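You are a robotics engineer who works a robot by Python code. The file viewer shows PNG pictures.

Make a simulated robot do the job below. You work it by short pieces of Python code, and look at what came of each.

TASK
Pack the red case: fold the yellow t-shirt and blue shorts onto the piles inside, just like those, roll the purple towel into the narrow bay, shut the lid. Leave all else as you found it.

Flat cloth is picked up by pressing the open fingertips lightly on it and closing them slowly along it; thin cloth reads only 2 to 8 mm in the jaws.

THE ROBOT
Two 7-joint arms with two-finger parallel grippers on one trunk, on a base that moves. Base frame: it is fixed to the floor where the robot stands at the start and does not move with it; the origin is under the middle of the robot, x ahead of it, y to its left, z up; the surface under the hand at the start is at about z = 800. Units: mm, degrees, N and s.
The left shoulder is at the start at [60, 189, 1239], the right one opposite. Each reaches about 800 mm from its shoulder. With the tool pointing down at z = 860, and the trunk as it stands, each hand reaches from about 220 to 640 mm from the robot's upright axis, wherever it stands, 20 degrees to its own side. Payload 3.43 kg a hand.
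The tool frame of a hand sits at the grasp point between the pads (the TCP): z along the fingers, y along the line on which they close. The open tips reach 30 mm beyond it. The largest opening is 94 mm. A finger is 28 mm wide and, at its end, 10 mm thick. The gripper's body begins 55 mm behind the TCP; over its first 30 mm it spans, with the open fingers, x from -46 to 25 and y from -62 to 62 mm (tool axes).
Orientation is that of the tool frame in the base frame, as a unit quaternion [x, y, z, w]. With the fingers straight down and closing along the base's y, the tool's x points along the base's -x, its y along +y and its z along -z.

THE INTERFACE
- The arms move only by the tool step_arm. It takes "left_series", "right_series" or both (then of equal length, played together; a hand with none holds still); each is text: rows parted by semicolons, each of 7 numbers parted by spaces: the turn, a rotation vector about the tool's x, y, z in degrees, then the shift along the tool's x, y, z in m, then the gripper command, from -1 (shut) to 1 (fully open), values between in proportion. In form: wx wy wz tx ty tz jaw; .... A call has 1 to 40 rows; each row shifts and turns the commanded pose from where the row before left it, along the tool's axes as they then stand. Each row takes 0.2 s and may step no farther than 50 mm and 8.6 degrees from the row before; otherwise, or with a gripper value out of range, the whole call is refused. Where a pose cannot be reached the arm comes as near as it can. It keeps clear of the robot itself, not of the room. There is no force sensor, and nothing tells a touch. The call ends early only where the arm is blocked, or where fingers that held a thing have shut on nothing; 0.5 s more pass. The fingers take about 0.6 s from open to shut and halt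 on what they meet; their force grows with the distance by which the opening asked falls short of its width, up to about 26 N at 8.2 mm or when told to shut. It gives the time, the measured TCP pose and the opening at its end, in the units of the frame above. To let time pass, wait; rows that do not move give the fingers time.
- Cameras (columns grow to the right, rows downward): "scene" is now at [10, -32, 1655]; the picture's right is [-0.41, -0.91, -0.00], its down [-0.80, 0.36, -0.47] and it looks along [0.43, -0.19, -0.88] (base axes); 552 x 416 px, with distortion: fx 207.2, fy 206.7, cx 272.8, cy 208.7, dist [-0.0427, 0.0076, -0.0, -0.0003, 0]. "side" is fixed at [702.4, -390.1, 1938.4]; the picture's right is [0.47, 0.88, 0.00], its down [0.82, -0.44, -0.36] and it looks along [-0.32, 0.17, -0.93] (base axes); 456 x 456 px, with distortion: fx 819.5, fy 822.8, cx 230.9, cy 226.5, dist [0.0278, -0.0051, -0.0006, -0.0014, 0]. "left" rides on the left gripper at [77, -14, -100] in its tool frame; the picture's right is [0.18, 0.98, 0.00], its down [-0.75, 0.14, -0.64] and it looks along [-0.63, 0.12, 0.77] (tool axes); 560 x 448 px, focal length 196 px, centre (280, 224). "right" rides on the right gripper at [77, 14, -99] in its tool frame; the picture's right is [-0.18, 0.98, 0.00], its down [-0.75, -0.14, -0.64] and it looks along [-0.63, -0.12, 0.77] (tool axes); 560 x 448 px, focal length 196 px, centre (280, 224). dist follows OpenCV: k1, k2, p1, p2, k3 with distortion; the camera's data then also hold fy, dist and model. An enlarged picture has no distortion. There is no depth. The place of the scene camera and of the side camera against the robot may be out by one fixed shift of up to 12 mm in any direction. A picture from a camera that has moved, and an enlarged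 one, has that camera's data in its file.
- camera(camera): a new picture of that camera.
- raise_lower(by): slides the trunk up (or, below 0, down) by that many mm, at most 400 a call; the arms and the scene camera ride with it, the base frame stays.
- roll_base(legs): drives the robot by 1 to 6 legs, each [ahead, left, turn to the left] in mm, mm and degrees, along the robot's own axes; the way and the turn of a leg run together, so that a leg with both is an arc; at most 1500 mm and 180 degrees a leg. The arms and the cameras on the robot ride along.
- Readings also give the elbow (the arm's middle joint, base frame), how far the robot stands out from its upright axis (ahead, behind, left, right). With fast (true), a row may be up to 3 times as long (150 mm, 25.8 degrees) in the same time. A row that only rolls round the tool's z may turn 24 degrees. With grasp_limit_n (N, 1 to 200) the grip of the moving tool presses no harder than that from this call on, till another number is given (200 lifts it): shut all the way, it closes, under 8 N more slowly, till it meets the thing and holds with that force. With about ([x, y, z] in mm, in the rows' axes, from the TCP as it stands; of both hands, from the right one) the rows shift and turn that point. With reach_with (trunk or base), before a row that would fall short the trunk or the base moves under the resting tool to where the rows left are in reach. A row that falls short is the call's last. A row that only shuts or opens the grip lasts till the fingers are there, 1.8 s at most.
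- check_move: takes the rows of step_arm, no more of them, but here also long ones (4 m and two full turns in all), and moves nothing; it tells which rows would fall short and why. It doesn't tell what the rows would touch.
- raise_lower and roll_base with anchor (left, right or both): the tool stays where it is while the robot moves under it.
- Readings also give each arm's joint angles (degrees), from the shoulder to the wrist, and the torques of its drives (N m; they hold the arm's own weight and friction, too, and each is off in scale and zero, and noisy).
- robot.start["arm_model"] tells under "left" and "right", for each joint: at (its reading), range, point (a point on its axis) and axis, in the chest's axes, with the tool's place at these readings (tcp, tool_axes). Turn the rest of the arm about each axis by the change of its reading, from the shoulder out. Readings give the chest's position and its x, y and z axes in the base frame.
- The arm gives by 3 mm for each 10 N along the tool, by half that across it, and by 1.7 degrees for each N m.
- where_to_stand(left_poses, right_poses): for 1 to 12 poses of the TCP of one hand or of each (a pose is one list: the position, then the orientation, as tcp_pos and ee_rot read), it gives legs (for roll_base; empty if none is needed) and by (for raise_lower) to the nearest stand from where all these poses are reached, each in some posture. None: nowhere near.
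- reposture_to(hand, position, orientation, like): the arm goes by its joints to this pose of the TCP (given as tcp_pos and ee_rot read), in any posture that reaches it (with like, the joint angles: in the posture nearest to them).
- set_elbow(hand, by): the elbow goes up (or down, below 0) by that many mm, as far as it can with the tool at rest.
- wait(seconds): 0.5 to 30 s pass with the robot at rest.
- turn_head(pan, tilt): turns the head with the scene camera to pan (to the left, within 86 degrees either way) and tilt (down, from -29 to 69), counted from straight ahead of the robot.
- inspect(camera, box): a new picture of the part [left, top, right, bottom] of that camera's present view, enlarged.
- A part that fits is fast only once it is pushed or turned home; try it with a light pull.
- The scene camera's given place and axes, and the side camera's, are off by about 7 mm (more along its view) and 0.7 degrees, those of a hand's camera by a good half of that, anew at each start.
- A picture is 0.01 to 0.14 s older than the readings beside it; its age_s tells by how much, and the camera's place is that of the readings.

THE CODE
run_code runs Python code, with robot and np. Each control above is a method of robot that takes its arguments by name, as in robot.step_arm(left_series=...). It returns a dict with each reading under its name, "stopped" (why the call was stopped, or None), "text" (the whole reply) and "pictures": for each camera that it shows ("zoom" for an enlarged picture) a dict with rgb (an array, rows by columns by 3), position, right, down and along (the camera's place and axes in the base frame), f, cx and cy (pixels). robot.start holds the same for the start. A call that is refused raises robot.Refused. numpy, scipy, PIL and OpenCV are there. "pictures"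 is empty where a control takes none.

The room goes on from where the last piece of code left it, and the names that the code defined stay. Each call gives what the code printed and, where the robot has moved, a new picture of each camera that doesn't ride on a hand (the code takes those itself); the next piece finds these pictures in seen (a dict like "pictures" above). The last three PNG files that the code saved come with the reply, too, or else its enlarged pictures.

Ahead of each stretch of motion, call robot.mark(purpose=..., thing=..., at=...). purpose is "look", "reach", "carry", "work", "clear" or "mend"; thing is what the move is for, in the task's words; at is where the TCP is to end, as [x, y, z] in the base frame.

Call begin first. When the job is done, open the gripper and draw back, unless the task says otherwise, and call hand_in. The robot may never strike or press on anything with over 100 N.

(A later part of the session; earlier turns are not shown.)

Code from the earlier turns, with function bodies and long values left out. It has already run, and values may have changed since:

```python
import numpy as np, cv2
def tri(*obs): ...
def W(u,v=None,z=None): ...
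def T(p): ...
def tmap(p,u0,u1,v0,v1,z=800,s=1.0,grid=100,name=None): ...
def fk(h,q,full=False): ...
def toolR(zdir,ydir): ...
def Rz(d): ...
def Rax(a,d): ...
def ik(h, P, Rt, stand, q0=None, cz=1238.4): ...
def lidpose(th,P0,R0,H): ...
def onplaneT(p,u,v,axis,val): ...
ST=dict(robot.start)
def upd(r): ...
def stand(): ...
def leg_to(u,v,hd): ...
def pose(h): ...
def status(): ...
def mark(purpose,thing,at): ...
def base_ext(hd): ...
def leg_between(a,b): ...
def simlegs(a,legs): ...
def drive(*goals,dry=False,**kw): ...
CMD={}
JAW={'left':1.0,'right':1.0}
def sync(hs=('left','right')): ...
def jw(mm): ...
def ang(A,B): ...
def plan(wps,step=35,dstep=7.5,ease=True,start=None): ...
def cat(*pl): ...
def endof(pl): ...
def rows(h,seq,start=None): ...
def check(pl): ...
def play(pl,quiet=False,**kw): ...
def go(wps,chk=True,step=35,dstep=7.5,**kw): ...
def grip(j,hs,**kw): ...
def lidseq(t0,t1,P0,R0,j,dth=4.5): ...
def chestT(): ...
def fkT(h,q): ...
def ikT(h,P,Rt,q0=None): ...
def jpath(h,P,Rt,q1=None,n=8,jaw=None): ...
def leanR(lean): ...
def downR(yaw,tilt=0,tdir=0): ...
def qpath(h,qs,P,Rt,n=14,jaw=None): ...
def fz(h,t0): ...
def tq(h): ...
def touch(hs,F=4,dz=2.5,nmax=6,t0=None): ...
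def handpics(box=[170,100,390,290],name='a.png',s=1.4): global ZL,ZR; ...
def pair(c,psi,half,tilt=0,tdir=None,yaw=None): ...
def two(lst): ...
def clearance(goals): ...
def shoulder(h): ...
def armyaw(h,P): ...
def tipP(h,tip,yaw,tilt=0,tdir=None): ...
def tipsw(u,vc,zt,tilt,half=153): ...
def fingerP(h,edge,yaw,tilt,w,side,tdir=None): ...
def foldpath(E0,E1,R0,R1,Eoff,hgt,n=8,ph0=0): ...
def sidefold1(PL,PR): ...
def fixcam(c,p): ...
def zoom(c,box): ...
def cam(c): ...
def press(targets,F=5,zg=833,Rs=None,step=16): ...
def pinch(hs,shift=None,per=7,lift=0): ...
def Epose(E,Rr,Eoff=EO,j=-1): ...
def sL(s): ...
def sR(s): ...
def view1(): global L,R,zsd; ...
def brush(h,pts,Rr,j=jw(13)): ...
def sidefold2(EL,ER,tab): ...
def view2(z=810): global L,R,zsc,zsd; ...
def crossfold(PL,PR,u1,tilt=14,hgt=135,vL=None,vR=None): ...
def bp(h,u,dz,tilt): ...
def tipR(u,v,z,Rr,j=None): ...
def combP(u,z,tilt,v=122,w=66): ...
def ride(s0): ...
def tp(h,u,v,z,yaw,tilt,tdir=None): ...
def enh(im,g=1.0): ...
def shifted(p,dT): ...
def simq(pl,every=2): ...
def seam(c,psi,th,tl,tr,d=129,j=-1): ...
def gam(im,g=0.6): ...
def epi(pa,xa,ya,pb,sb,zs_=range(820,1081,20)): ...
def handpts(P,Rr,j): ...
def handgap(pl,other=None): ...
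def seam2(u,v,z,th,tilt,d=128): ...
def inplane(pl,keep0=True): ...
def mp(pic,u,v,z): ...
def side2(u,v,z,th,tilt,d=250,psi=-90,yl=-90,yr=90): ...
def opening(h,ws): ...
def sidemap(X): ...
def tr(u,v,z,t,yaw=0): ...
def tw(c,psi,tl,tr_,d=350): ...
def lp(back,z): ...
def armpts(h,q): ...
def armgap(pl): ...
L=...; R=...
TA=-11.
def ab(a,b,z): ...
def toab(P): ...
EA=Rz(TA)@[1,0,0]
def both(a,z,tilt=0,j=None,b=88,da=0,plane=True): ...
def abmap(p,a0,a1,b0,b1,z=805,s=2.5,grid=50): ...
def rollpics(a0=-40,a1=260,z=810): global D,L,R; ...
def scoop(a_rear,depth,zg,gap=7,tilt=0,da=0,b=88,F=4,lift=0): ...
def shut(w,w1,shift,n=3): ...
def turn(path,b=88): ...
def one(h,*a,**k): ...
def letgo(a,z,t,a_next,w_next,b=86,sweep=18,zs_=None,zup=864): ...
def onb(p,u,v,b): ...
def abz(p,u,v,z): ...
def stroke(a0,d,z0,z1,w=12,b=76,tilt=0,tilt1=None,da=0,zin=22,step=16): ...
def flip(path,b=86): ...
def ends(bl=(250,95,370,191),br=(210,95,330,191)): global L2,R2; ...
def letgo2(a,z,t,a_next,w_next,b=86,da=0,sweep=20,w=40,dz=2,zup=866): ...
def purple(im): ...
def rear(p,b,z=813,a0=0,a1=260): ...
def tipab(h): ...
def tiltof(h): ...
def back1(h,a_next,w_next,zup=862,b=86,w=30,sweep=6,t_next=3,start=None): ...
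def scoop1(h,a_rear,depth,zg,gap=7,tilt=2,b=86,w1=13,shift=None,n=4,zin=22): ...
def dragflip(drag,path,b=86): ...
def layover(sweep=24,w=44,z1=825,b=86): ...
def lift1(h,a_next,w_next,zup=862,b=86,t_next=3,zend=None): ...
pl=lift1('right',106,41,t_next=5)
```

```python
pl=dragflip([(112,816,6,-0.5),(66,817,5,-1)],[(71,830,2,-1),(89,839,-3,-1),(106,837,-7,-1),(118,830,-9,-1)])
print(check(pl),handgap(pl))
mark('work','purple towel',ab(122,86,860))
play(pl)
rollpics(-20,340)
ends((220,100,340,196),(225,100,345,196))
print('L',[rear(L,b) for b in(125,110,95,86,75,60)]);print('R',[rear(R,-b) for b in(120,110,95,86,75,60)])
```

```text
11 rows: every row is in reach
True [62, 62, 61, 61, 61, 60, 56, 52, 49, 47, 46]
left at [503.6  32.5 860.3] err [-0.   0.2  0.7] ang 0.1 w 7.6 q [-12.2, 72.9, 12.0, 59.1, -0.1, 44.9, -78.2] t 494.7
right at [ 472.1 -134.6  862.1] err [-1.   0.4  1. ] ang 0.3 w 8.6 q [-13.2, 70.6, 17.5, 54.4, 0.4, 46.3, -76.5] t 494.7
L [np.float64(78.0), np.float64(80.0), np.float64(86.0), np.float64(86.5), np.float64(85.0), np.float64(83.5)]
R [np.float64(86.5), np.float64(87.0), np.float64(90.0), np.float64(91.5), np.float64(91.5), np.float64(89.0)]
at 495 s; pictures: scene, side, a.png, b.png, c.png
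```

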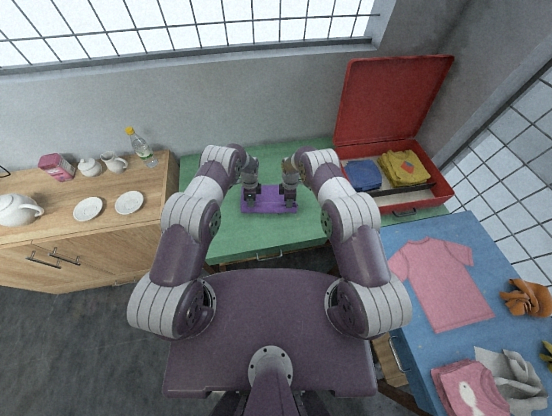

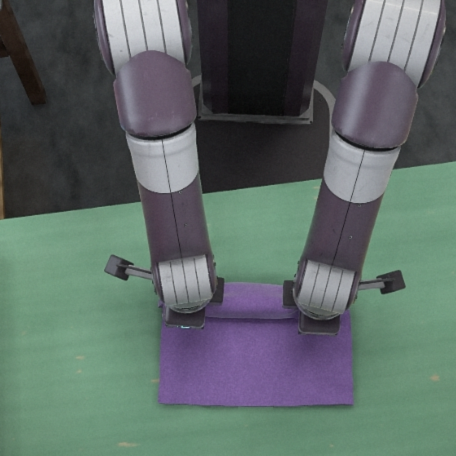

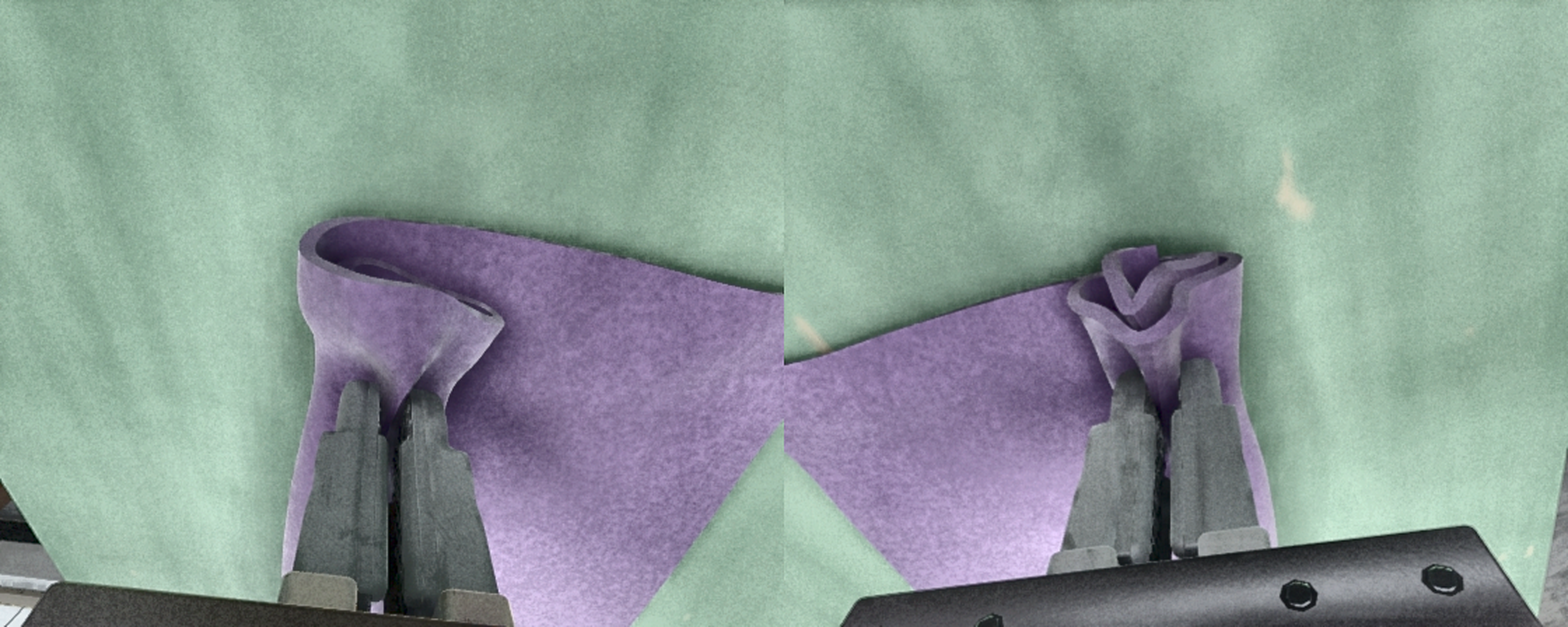

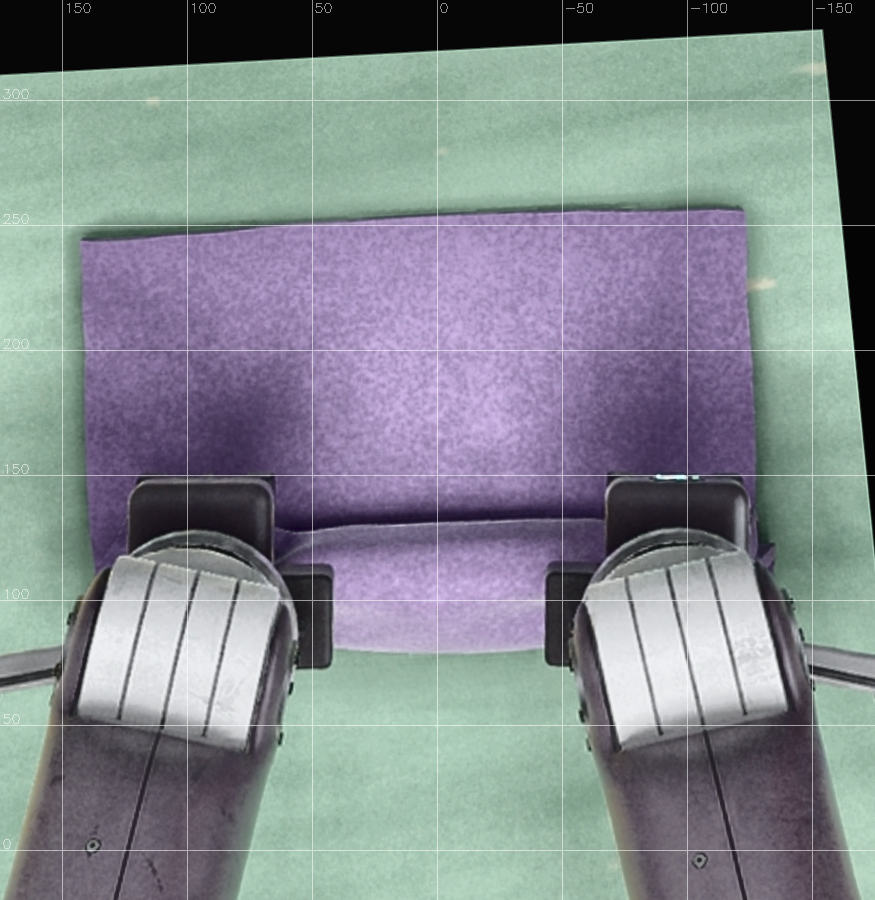

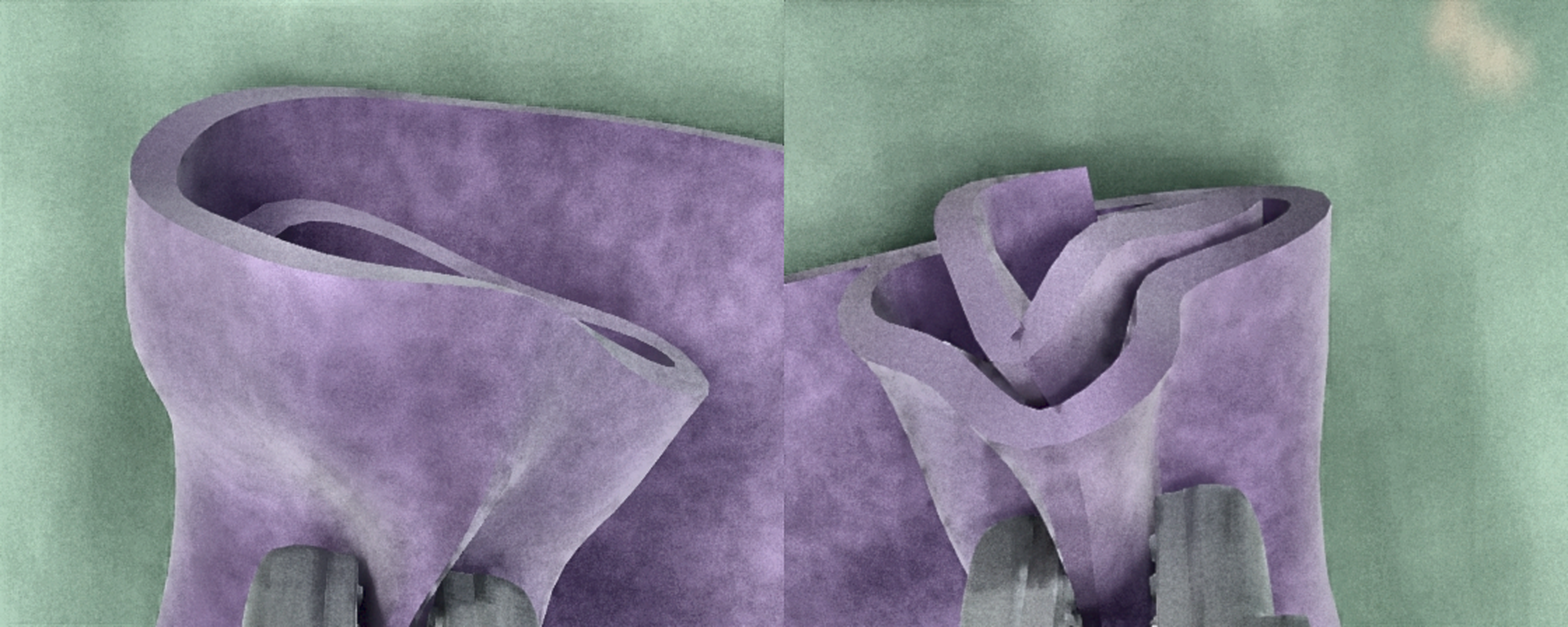

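```python
pl=layover(sweep=28,z1=828)
print(check(pl),handgap(pl))
mark('work','purple towel',ab(166,86,858))
play(pl)
rollpics(-20,340)
ends((185,85,315,189),(255,85,385,189))
print('L',[rear(L,b) for b in(125,110,95,86,75,60)]);print('R',[rear(R,-b) for b in(120,110,95,86,75,60)])
```

```text
6 rows: every row is in reach
True [46, 46, 47, 48, 49, 50]
left at [546.8  24.2 858.3] err [-0.6  0.1  0.5] ang 0.2 w 43.9 q [-11.2, 81.5, 6.2, 47.4, -0.2, 50.9, -79.0] t 496.4
right at [ 516.9 -143.   860.1] err [0.1 0.8 0.8] ang 0.4 w 43.2 q [-12.2, 81.2, 9.7, 41.8, -0.1, 53.8, -77.2] t 496.4
L [np.float64(92.0), np.float64(93.0), np.float64(93.5), np.float64(94.0), np.float64(94.0), np.float64(92.5)]
R [np.float64(104.0), np.float64(101.5), np.float64(103.5), np.float64(104.5), np.float64(105.0), np.float64(103.0)]
at 496 s; pictures: scene, side, a.png, b.png, c.png
```

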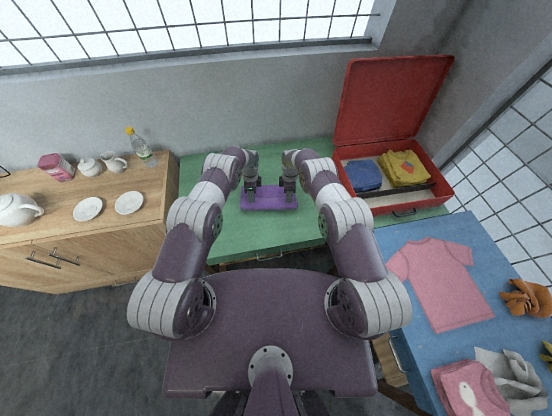

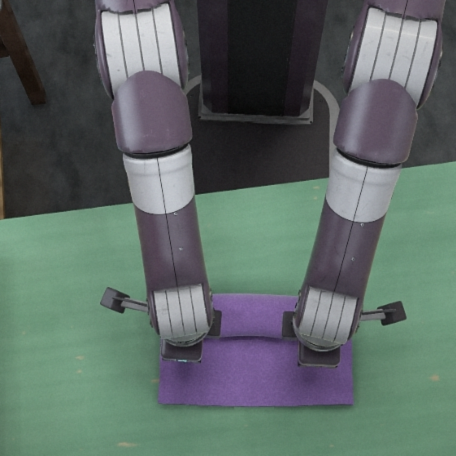

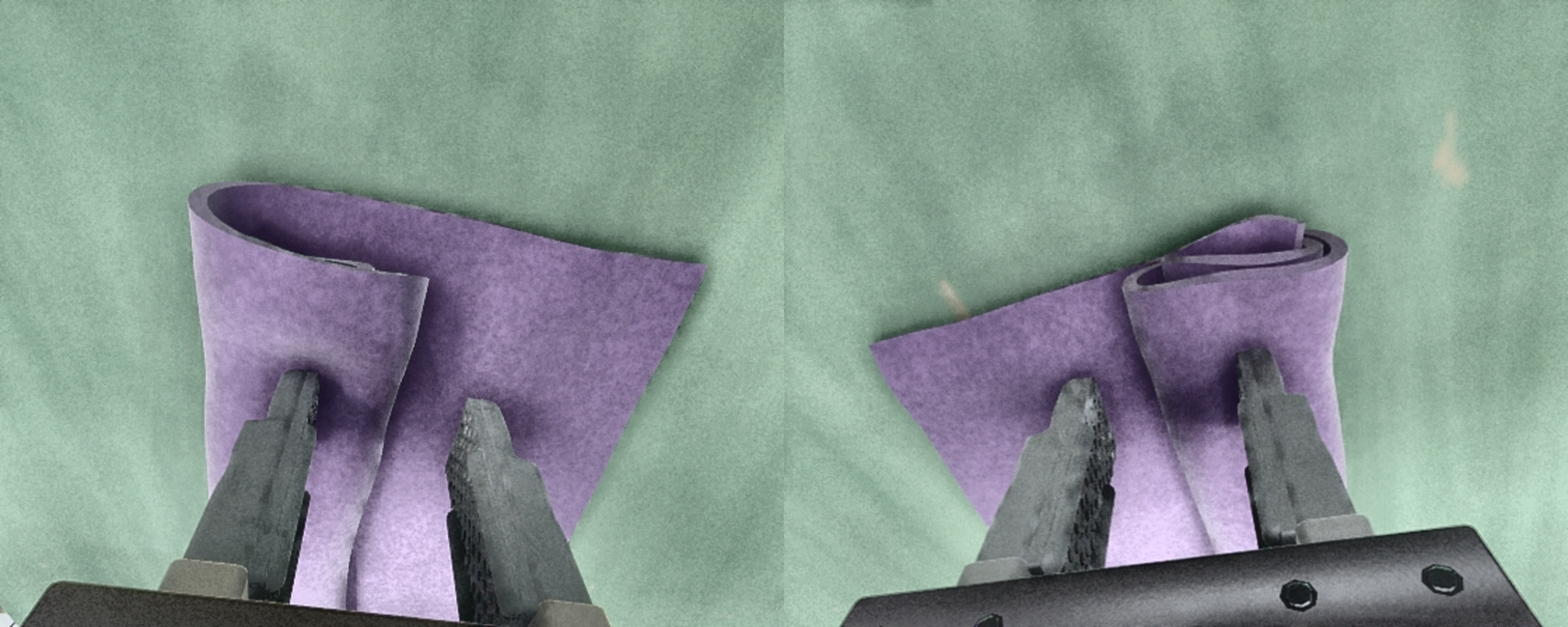

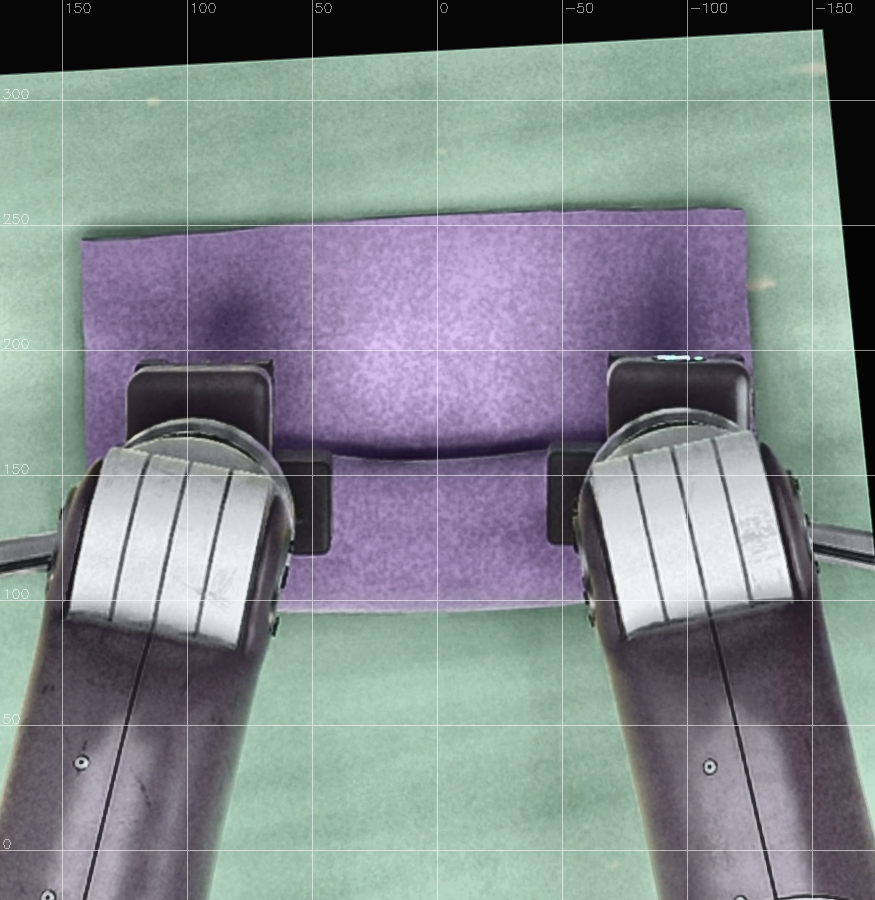

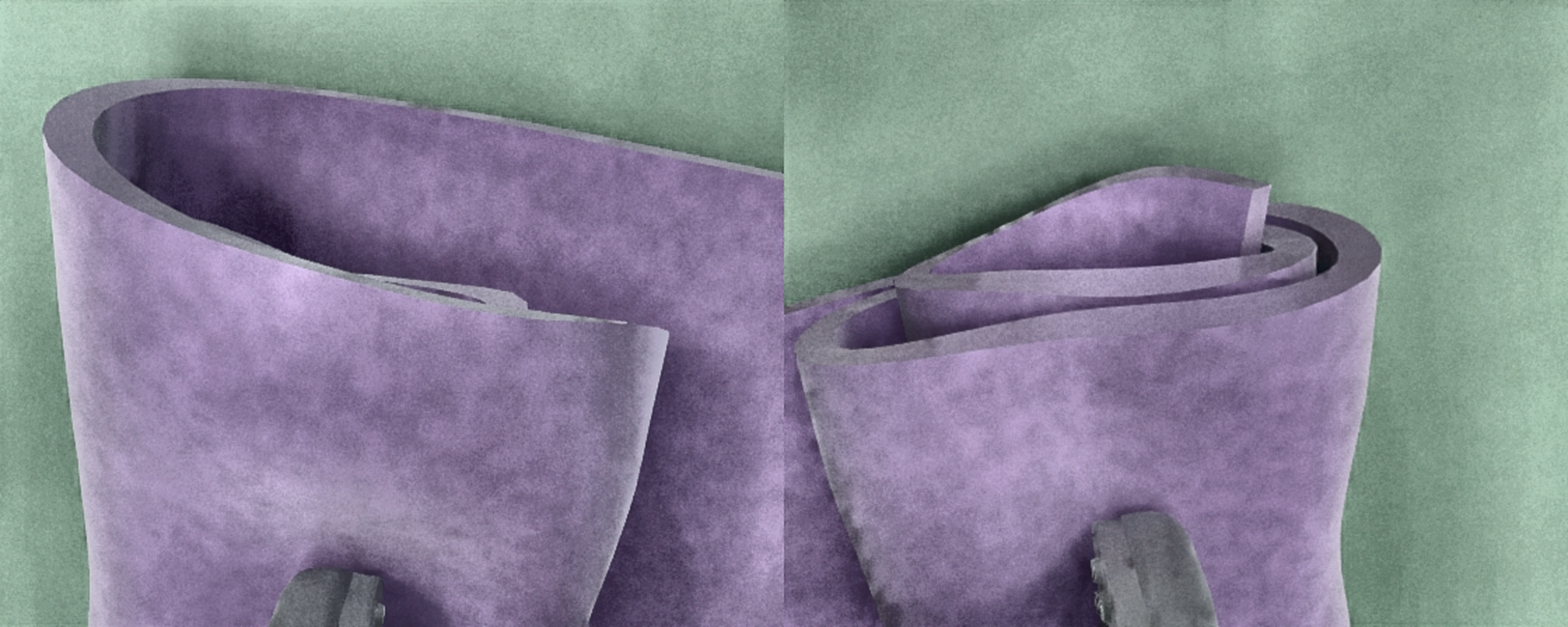

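```python
def regrip(h,a_rear,depth,zg,gap=8,tilt=6,b=86,w1=16,zup=858,n=4):
    w=depth+gap;ac=a_rear-gap+w/2;shift=(w-w1)/2;sg=1 if h=='left' else -1
    a,b0,z=tipab(h);b0=abs(b0);z-=0 if h=='left' else 1.5;t=tiltof(h)
    pl=inplane(plan({h:[one(h,a-1,z+20,t*0.7,JAW[h],b0),one(h,(a+ac)/2,zup,1,jw(w),(b+b0)/2),one(h,ac+2,zup-10,tilt,jw(w),b),one(h,ac,zg+18,tilt,jw(w),b),one(h,ac,zg,tilt,jw(w),b)]},step=22))
    assert check(pl)
    mark('reach','purple towel',ab(ac,sg*b,zg+30));play(pl,quiet=True)
    print(h,'err %.1f'%(pose(h)[0][2]-CMD[h][0][2]))
    mark('work','purple towel',ab(ac+shift,sg*b,zg+30))
    play({h:[(CMD[h][0]+EA*shift*(i+1)/n,CMD[h][1],jw(w+(w1-w)*(i+1)/n) if i<n-1 else -1) for i in range(n)]})
regrip('left',95,37,811,b=92)
assert ST['left_gripper_width']>5
R=zoom('right',[120,20,440,290]);rr=rear(R,-80);print('right rear',rr)
assert 95<rr<112
regrip('right',rr-1,34,811,b=80)
print(tipab('left'),tipab('right'))
rollpics(-20,340)
```

```text
7 rows: every row is in reach
left err 3.1
left at [503.3  39.1 845.4] err [-1.1 -0.8  4.6] ang 0.4 w 13.9 q [-11.5, 63.8, 22.0, 70.4, -0.7, 17.5, -78.2] t 499.6
right rear 104.5
7 rows: every row is in reach
right err 5.2
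right at [ 475.2 -130.2  846.9] err [-1.5  1.2  4.6] ang 0.3 w 16.5 q [-13.7, 62.5, 27.2, 63.3, 1.0, 20.8, -76.9] t 502.8
[124.  92. 811.] [129.5 -80.  812.5]
at 503 s; pictures: scene, side, a.png, b.png
```

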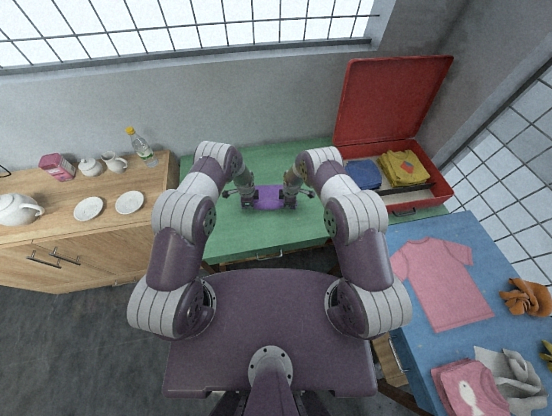

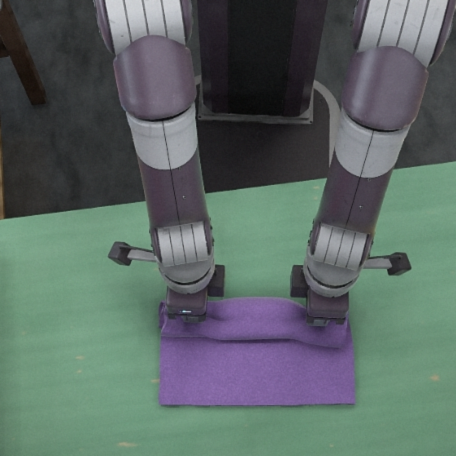

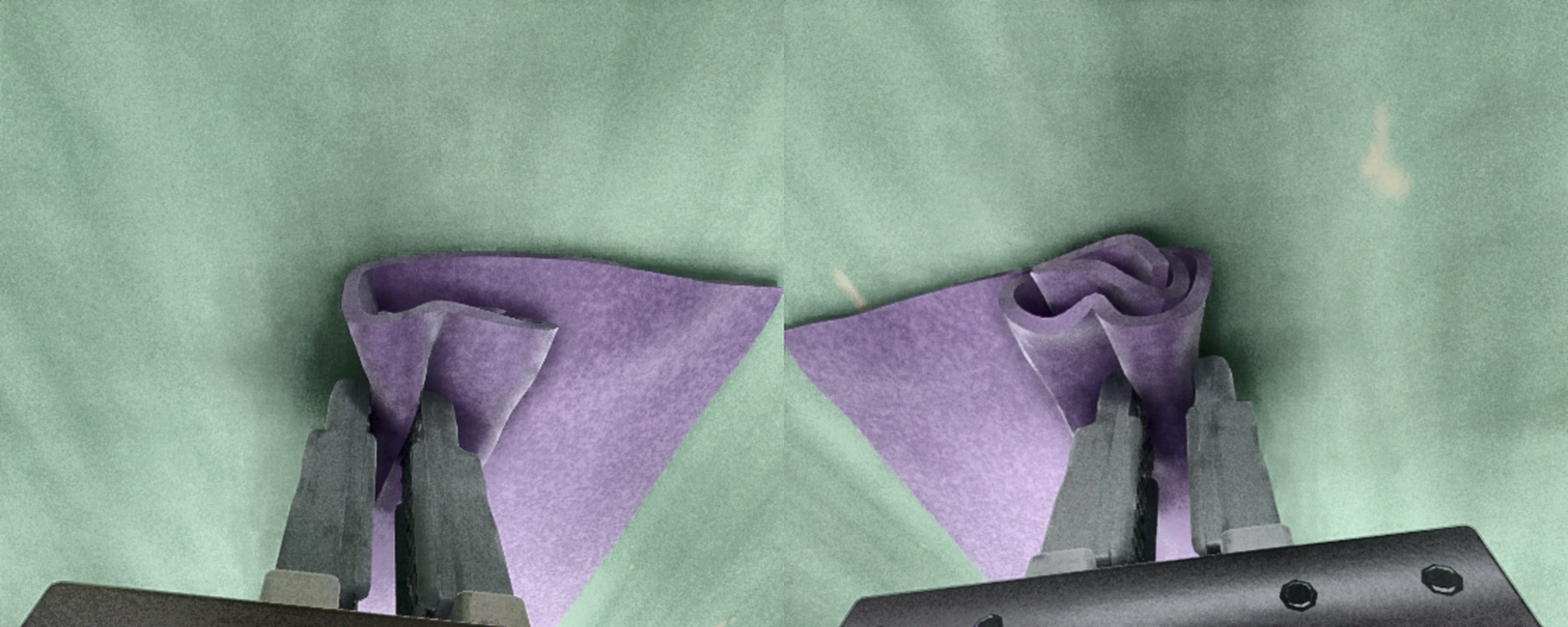

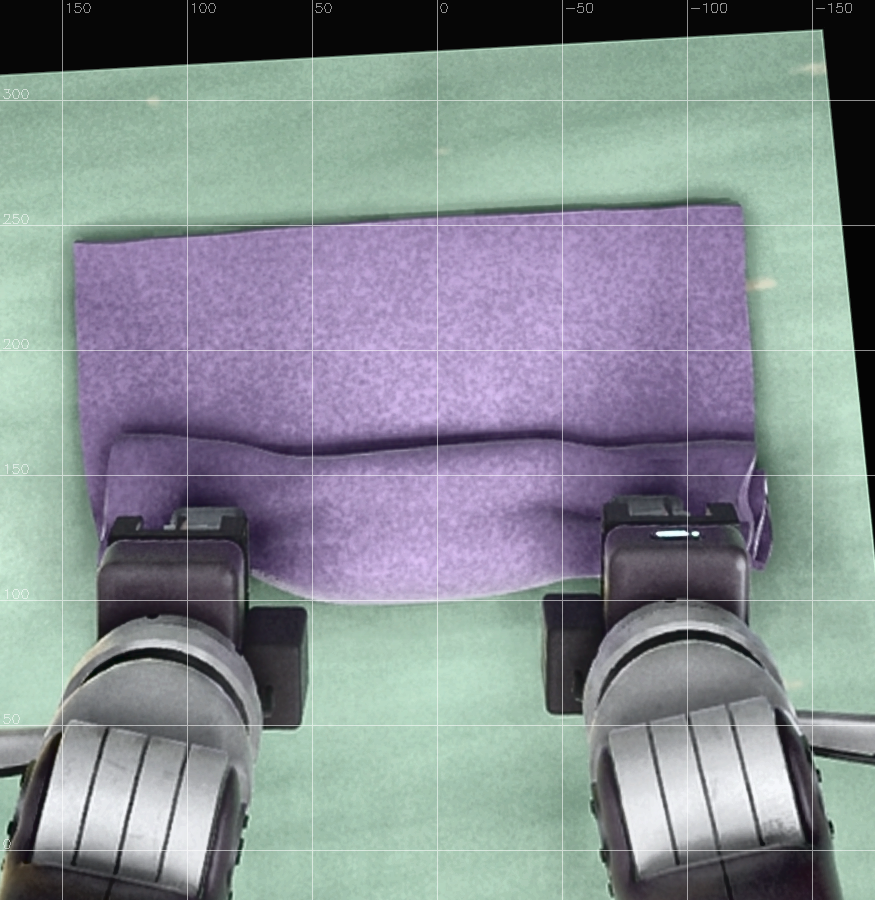

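```python
EB=Rz(TA)@np.array([0,1.,0])
def both2(a,z,t,j,da=0,db=0,b=86): return (one('left',a+da,z,t,j,b+db),one('right',a-da,z,t,j,b-db))
p0=inplane(plan(two([both2(121,819,6,-1,-2.7,6),both2(66,820,5,-1,-2.7,3)]),step=16))
p1=inplane(plan(two([both2(a,z,t,-1,-2.7,db) for a,z,t,db in[(71,833,2,4),(89,842,-3,6),(107,840,-7,8),(121,833,-9,9)]]),step=16,start=endof(p0)))
pl=cat(p0,p1)
print(check(pl),handgap(pl))
mark('work','purple towel',ab(123,95,863))
play(pl)
rollpics(-20,340)
ends((210,90,340,194),(225,90,355,194))
print('L',[rear(L,b) for b in(125,110,95,86,75,60)]);print('R',[rear(R,-b) for b in(120,110,95,86,75,60)])
```

```text
12 rows: every row is in reach
True [62, 62, 61, 61, 61, 61, 60, 56, 52, 49, 47, 46]
left at [505.8  40.7 863.1] err [-0.8 -0.2  0.5] ang 0.1 w 10.9 q [-11.1, 71.7, 13.1, 59.3, 0.1, 44.7, -79.3] t 505.7
right at [ 478.8 -126.9  866. ] err [-0.6  0.   1.9] ang 0.2 w 14.5 q [-14.3, 71.7, 16.5, 52.3, 0.0, 48.4, -75.5] t 505.7
L [np.float64(79.5), np.float64(81.0), np.float64(82.5), np.float64(83.0), np.float64(82.0), np.float64(80.5)]
R [np.float64(92.5), np.float64(84.5), np.float64(91.0), np.float64(94.5), np.float64(94.5), np.float64(117.5)]
at 506 s; pictures: scene, side, a.png, b.png, c.png
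```

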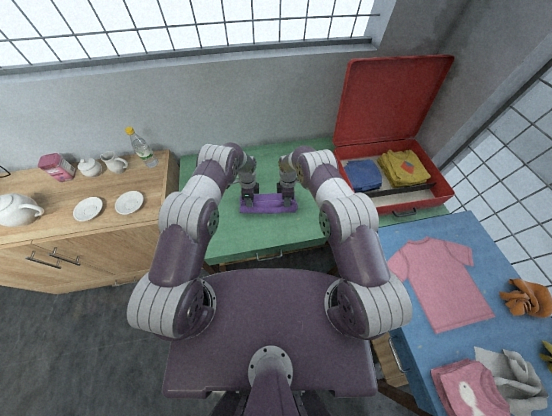

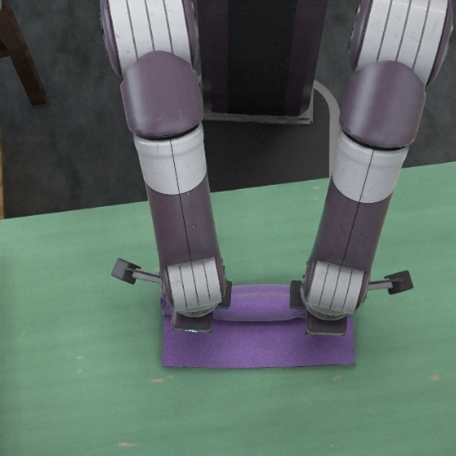

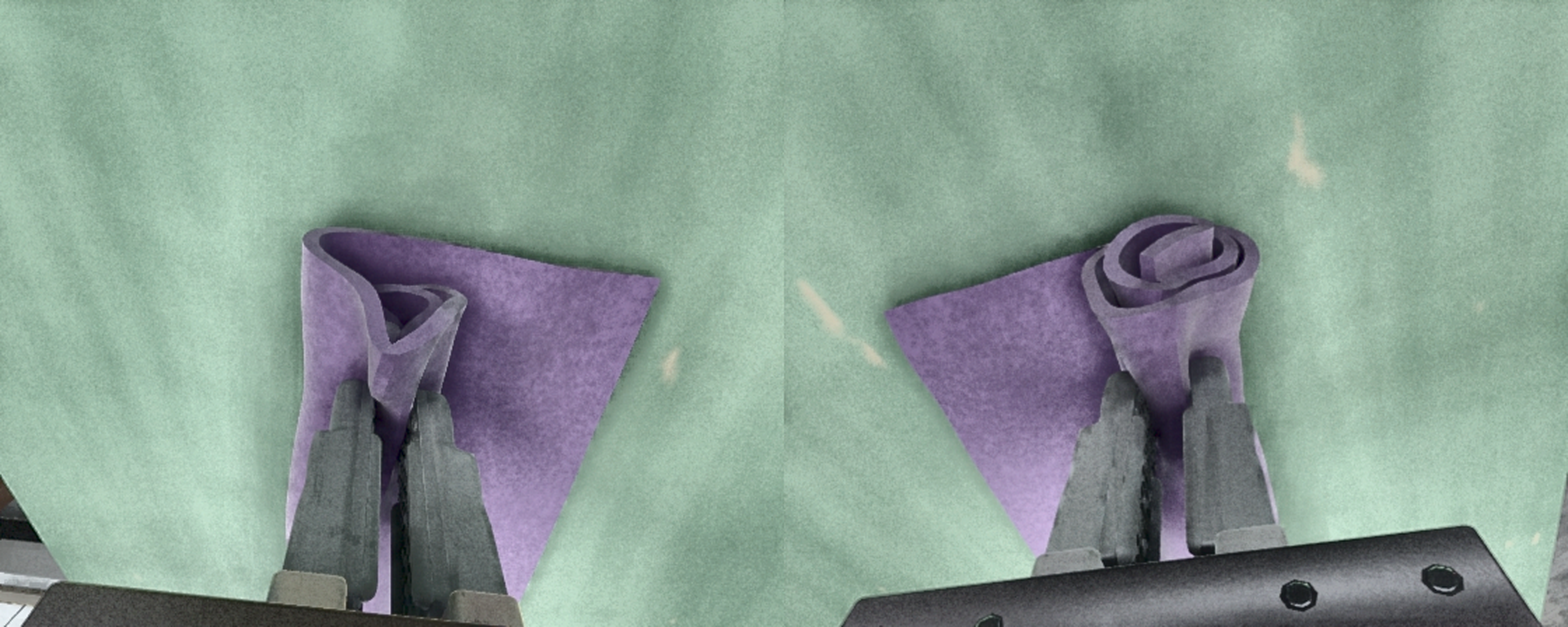

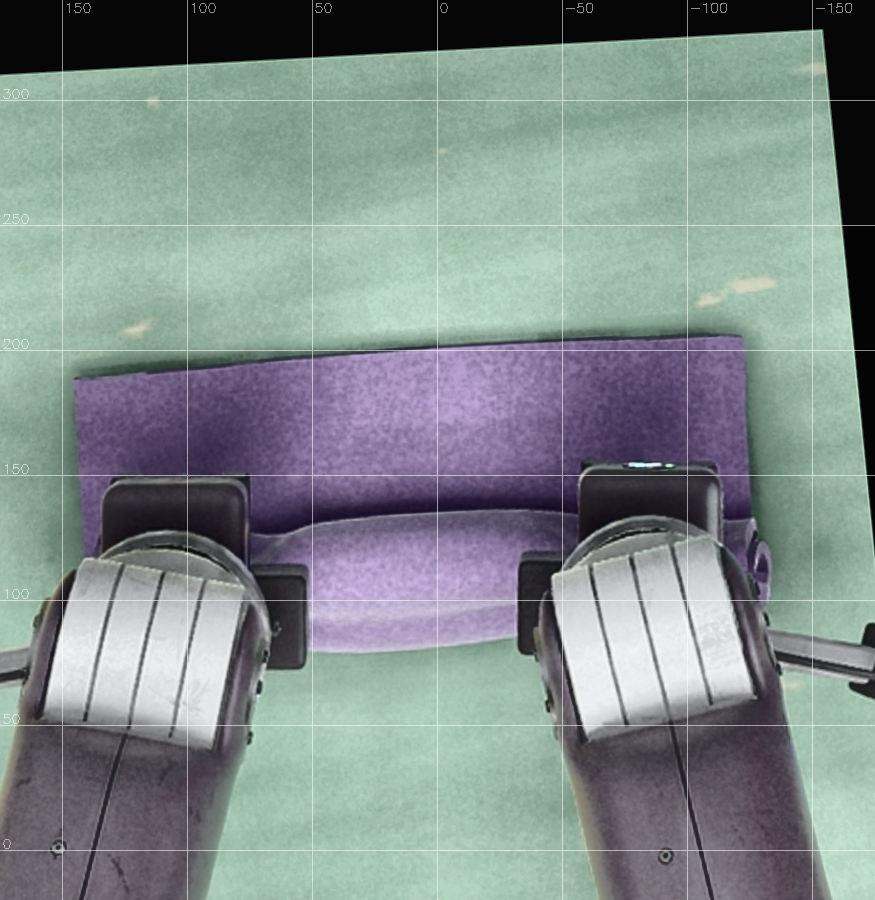

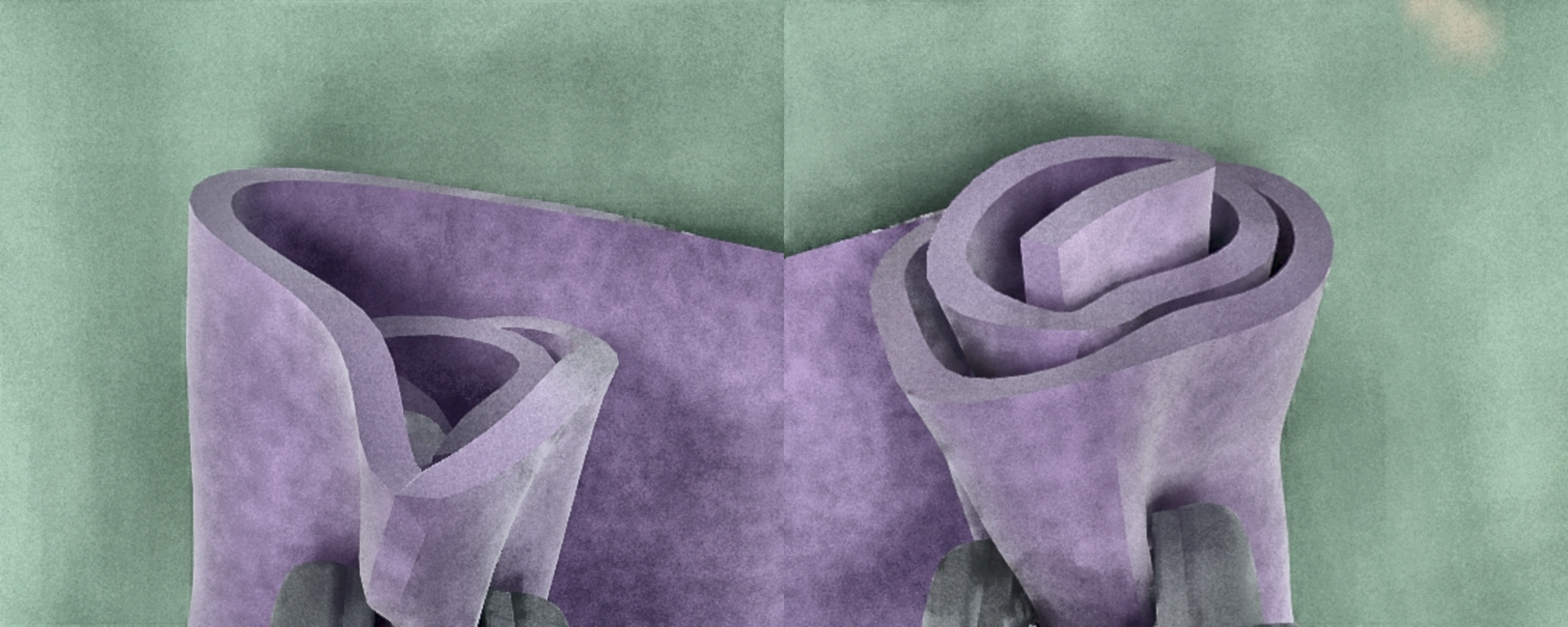

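```python
def layover(sweep=24,w=44,z1=825):
    tl,tr=tipab('left'),tipab('right');a=(tl[0]+tr[0])/2;da=(tl[0]-tr[0])/2;z=tl[2];t=tiltof('left');db=(tl[1]+tr[1])/2;b=(tl[1]-tr[1])/2
    w0=(ST['left_gripper_width']+ST['right_gripper_width'])/2;nf=a-w0/2
    p0=two([both2(nf+2+13,z,t,jw(26),da,db,b)])
    p1=inplane(plan(two([both2(nf+6+w/2,z+1,t,jw(w),da,db,b),both2(nf+sweep+w/2,z1,t*0.5,jw(w),da,db,b)]),step=12,start=endof(p0)))
    return cat(p0,p1)
pl=layover(sweep=32,z1=832)
print(check(pl),handgap(pl))
mark('work','purple towel',ab(168,95,862))
play(pl)
rollpics(-20,340)
ends((180,85,315,193),(255,85,390,193))
print('L',[rear(L,b) for b in(125,110,95,86,75,60)]);print('R',[rear(R,-b) for b in(120,110,95,86,75,60)])
```

```text
6 rows: every row is in reach
True [47, 47, 47, 49, 51, 51]
left at [551.2  32.  861.6] err [-0.  -0.7 -0.3] ang 0.2 w 44.2 q [-10.2, 79.1, 8.1, 49.1, -0.2, 48.2, -79.9] t 507.3
right at [ 523.9 -135.6  863.8] err [0.  0.6 0.4] ang 0.4 w 43.9 q [-13.0, 80.3, 10.2, 41.7, 0.0, 52.3, -76.6] t 507.3
L [np.float64(90.5), np.float64(91.0), np.float64(92.0), np.float64(92.0), np.float64(91.0), np.float64(90.5)]
R [np.float64(105.5), np.float64(103.5), np.float64(103.0), np.float64(103.0), np.float64(104.0), np.float64(104.5)]
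at 507 s; pictures: scene, side, a.png, b.png, c.png
```

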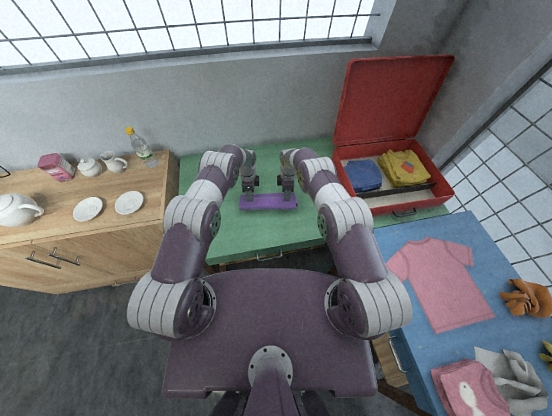

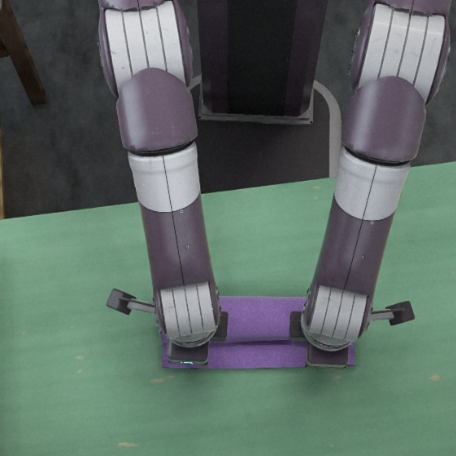

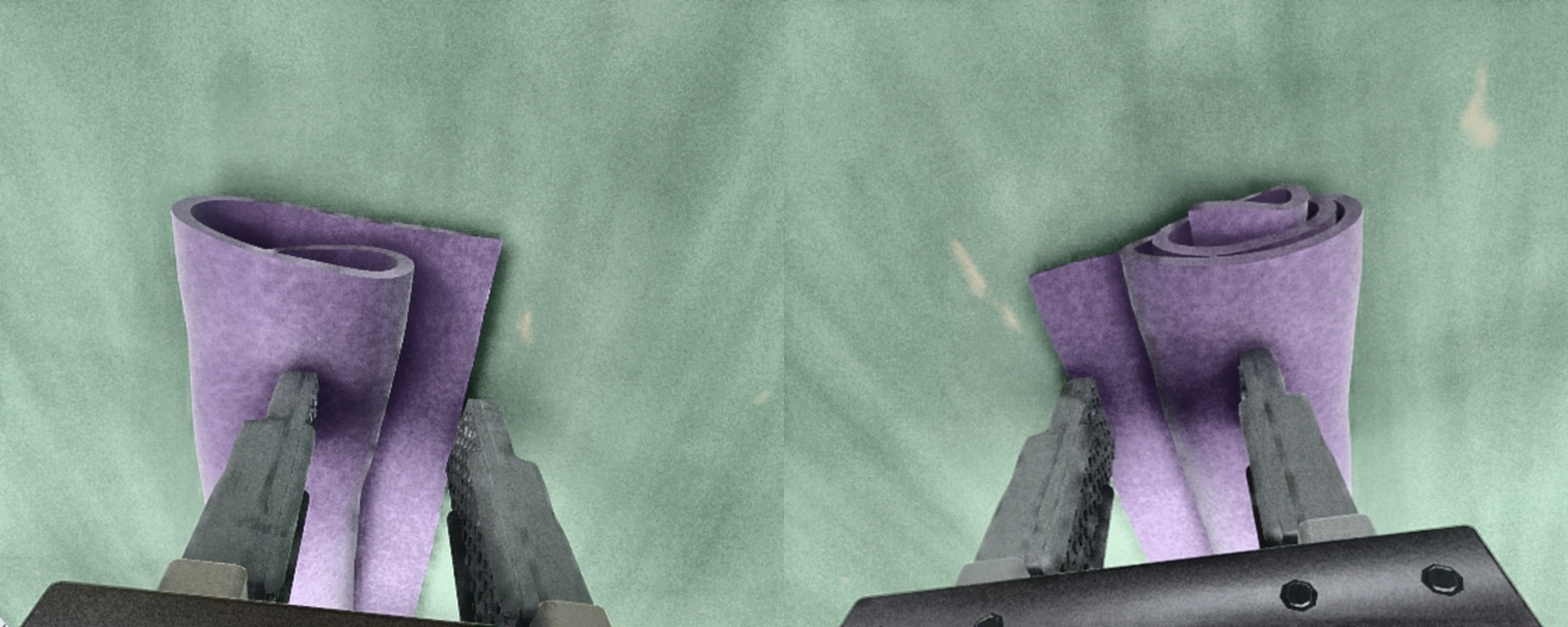

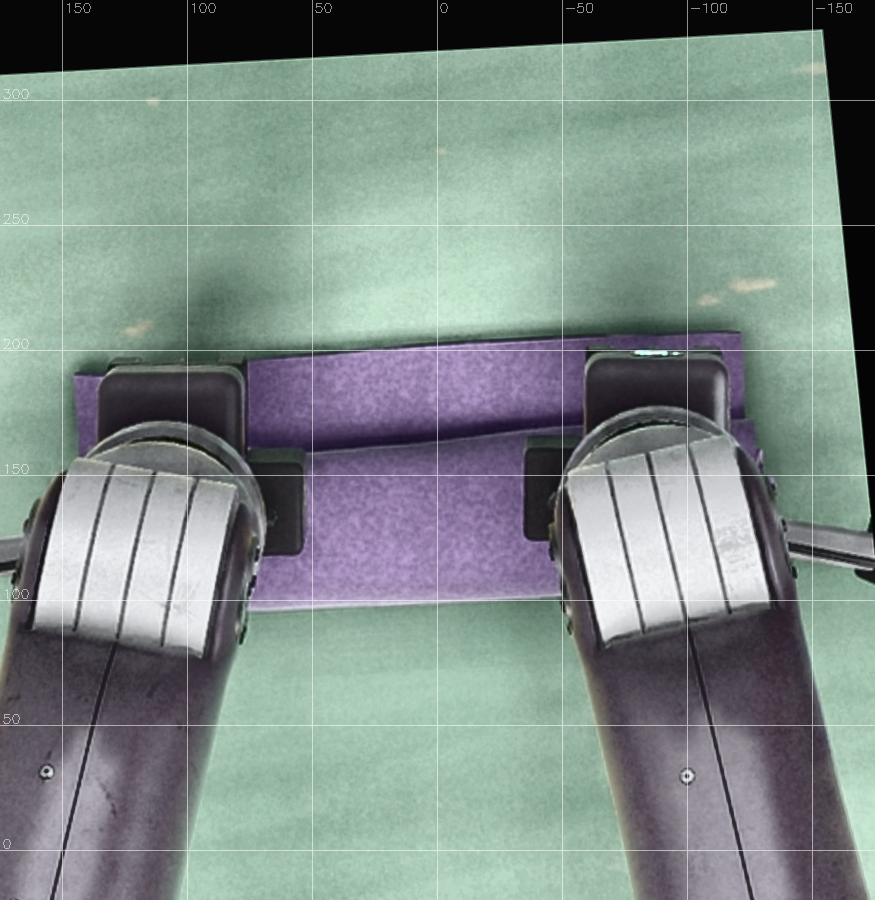

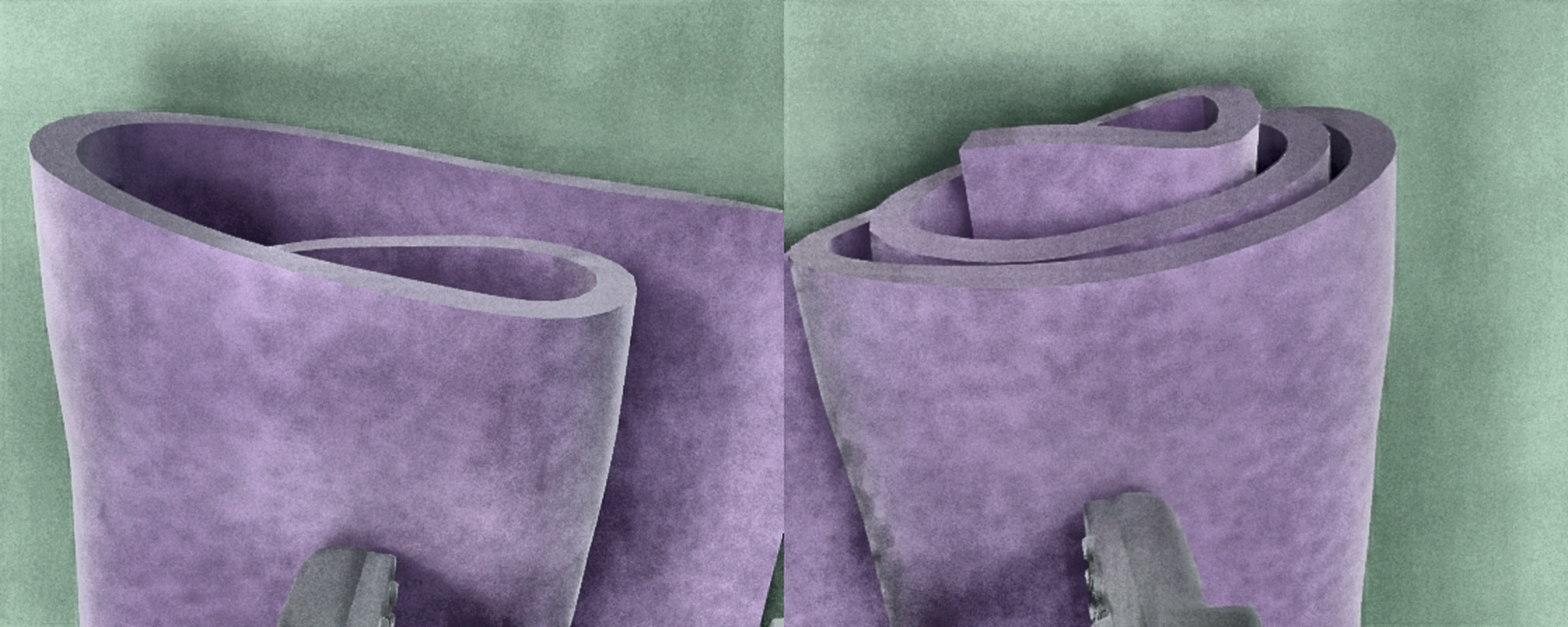

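```python
regrip('left',93,38,813,b=90,w1=18)
assert ST['left_gripper_width']>5
R=zoom('right',[120,20,440,290]);rr=rear(R,-78);print('right rear',rr)
assert 95<rr<112
regrip('right',rr-1,35,814,b=78,w1=19)
print(tipab('left'),tipab('right'))
rollpics(-20,340)
```

```text
7 rows: every row is in reach
left err 3.7
left at [500.9  37.4 848. ] err [-1.1 -0.9  5.2] ang 0.4 w 13.9 q [-11.7, 62.7, 23.1, 70.4, -0.4, 17.4, -78.1] t 510.6
right rear 103.5
7 rows: every row is in reach
right err 4.7
right at [ 475.1 -128.5  851. ] err [-0.5  0.7  5.7] ang 0.3 w 10.6 q [-14.1, 61.7, 27.6, 63.2, -0.1, 21.4, -75.7] t 514.0
[122.  90. 813.] [128.  -78.  815.5]
at 514 s; pictures: scene, side, a.png, b.png
```

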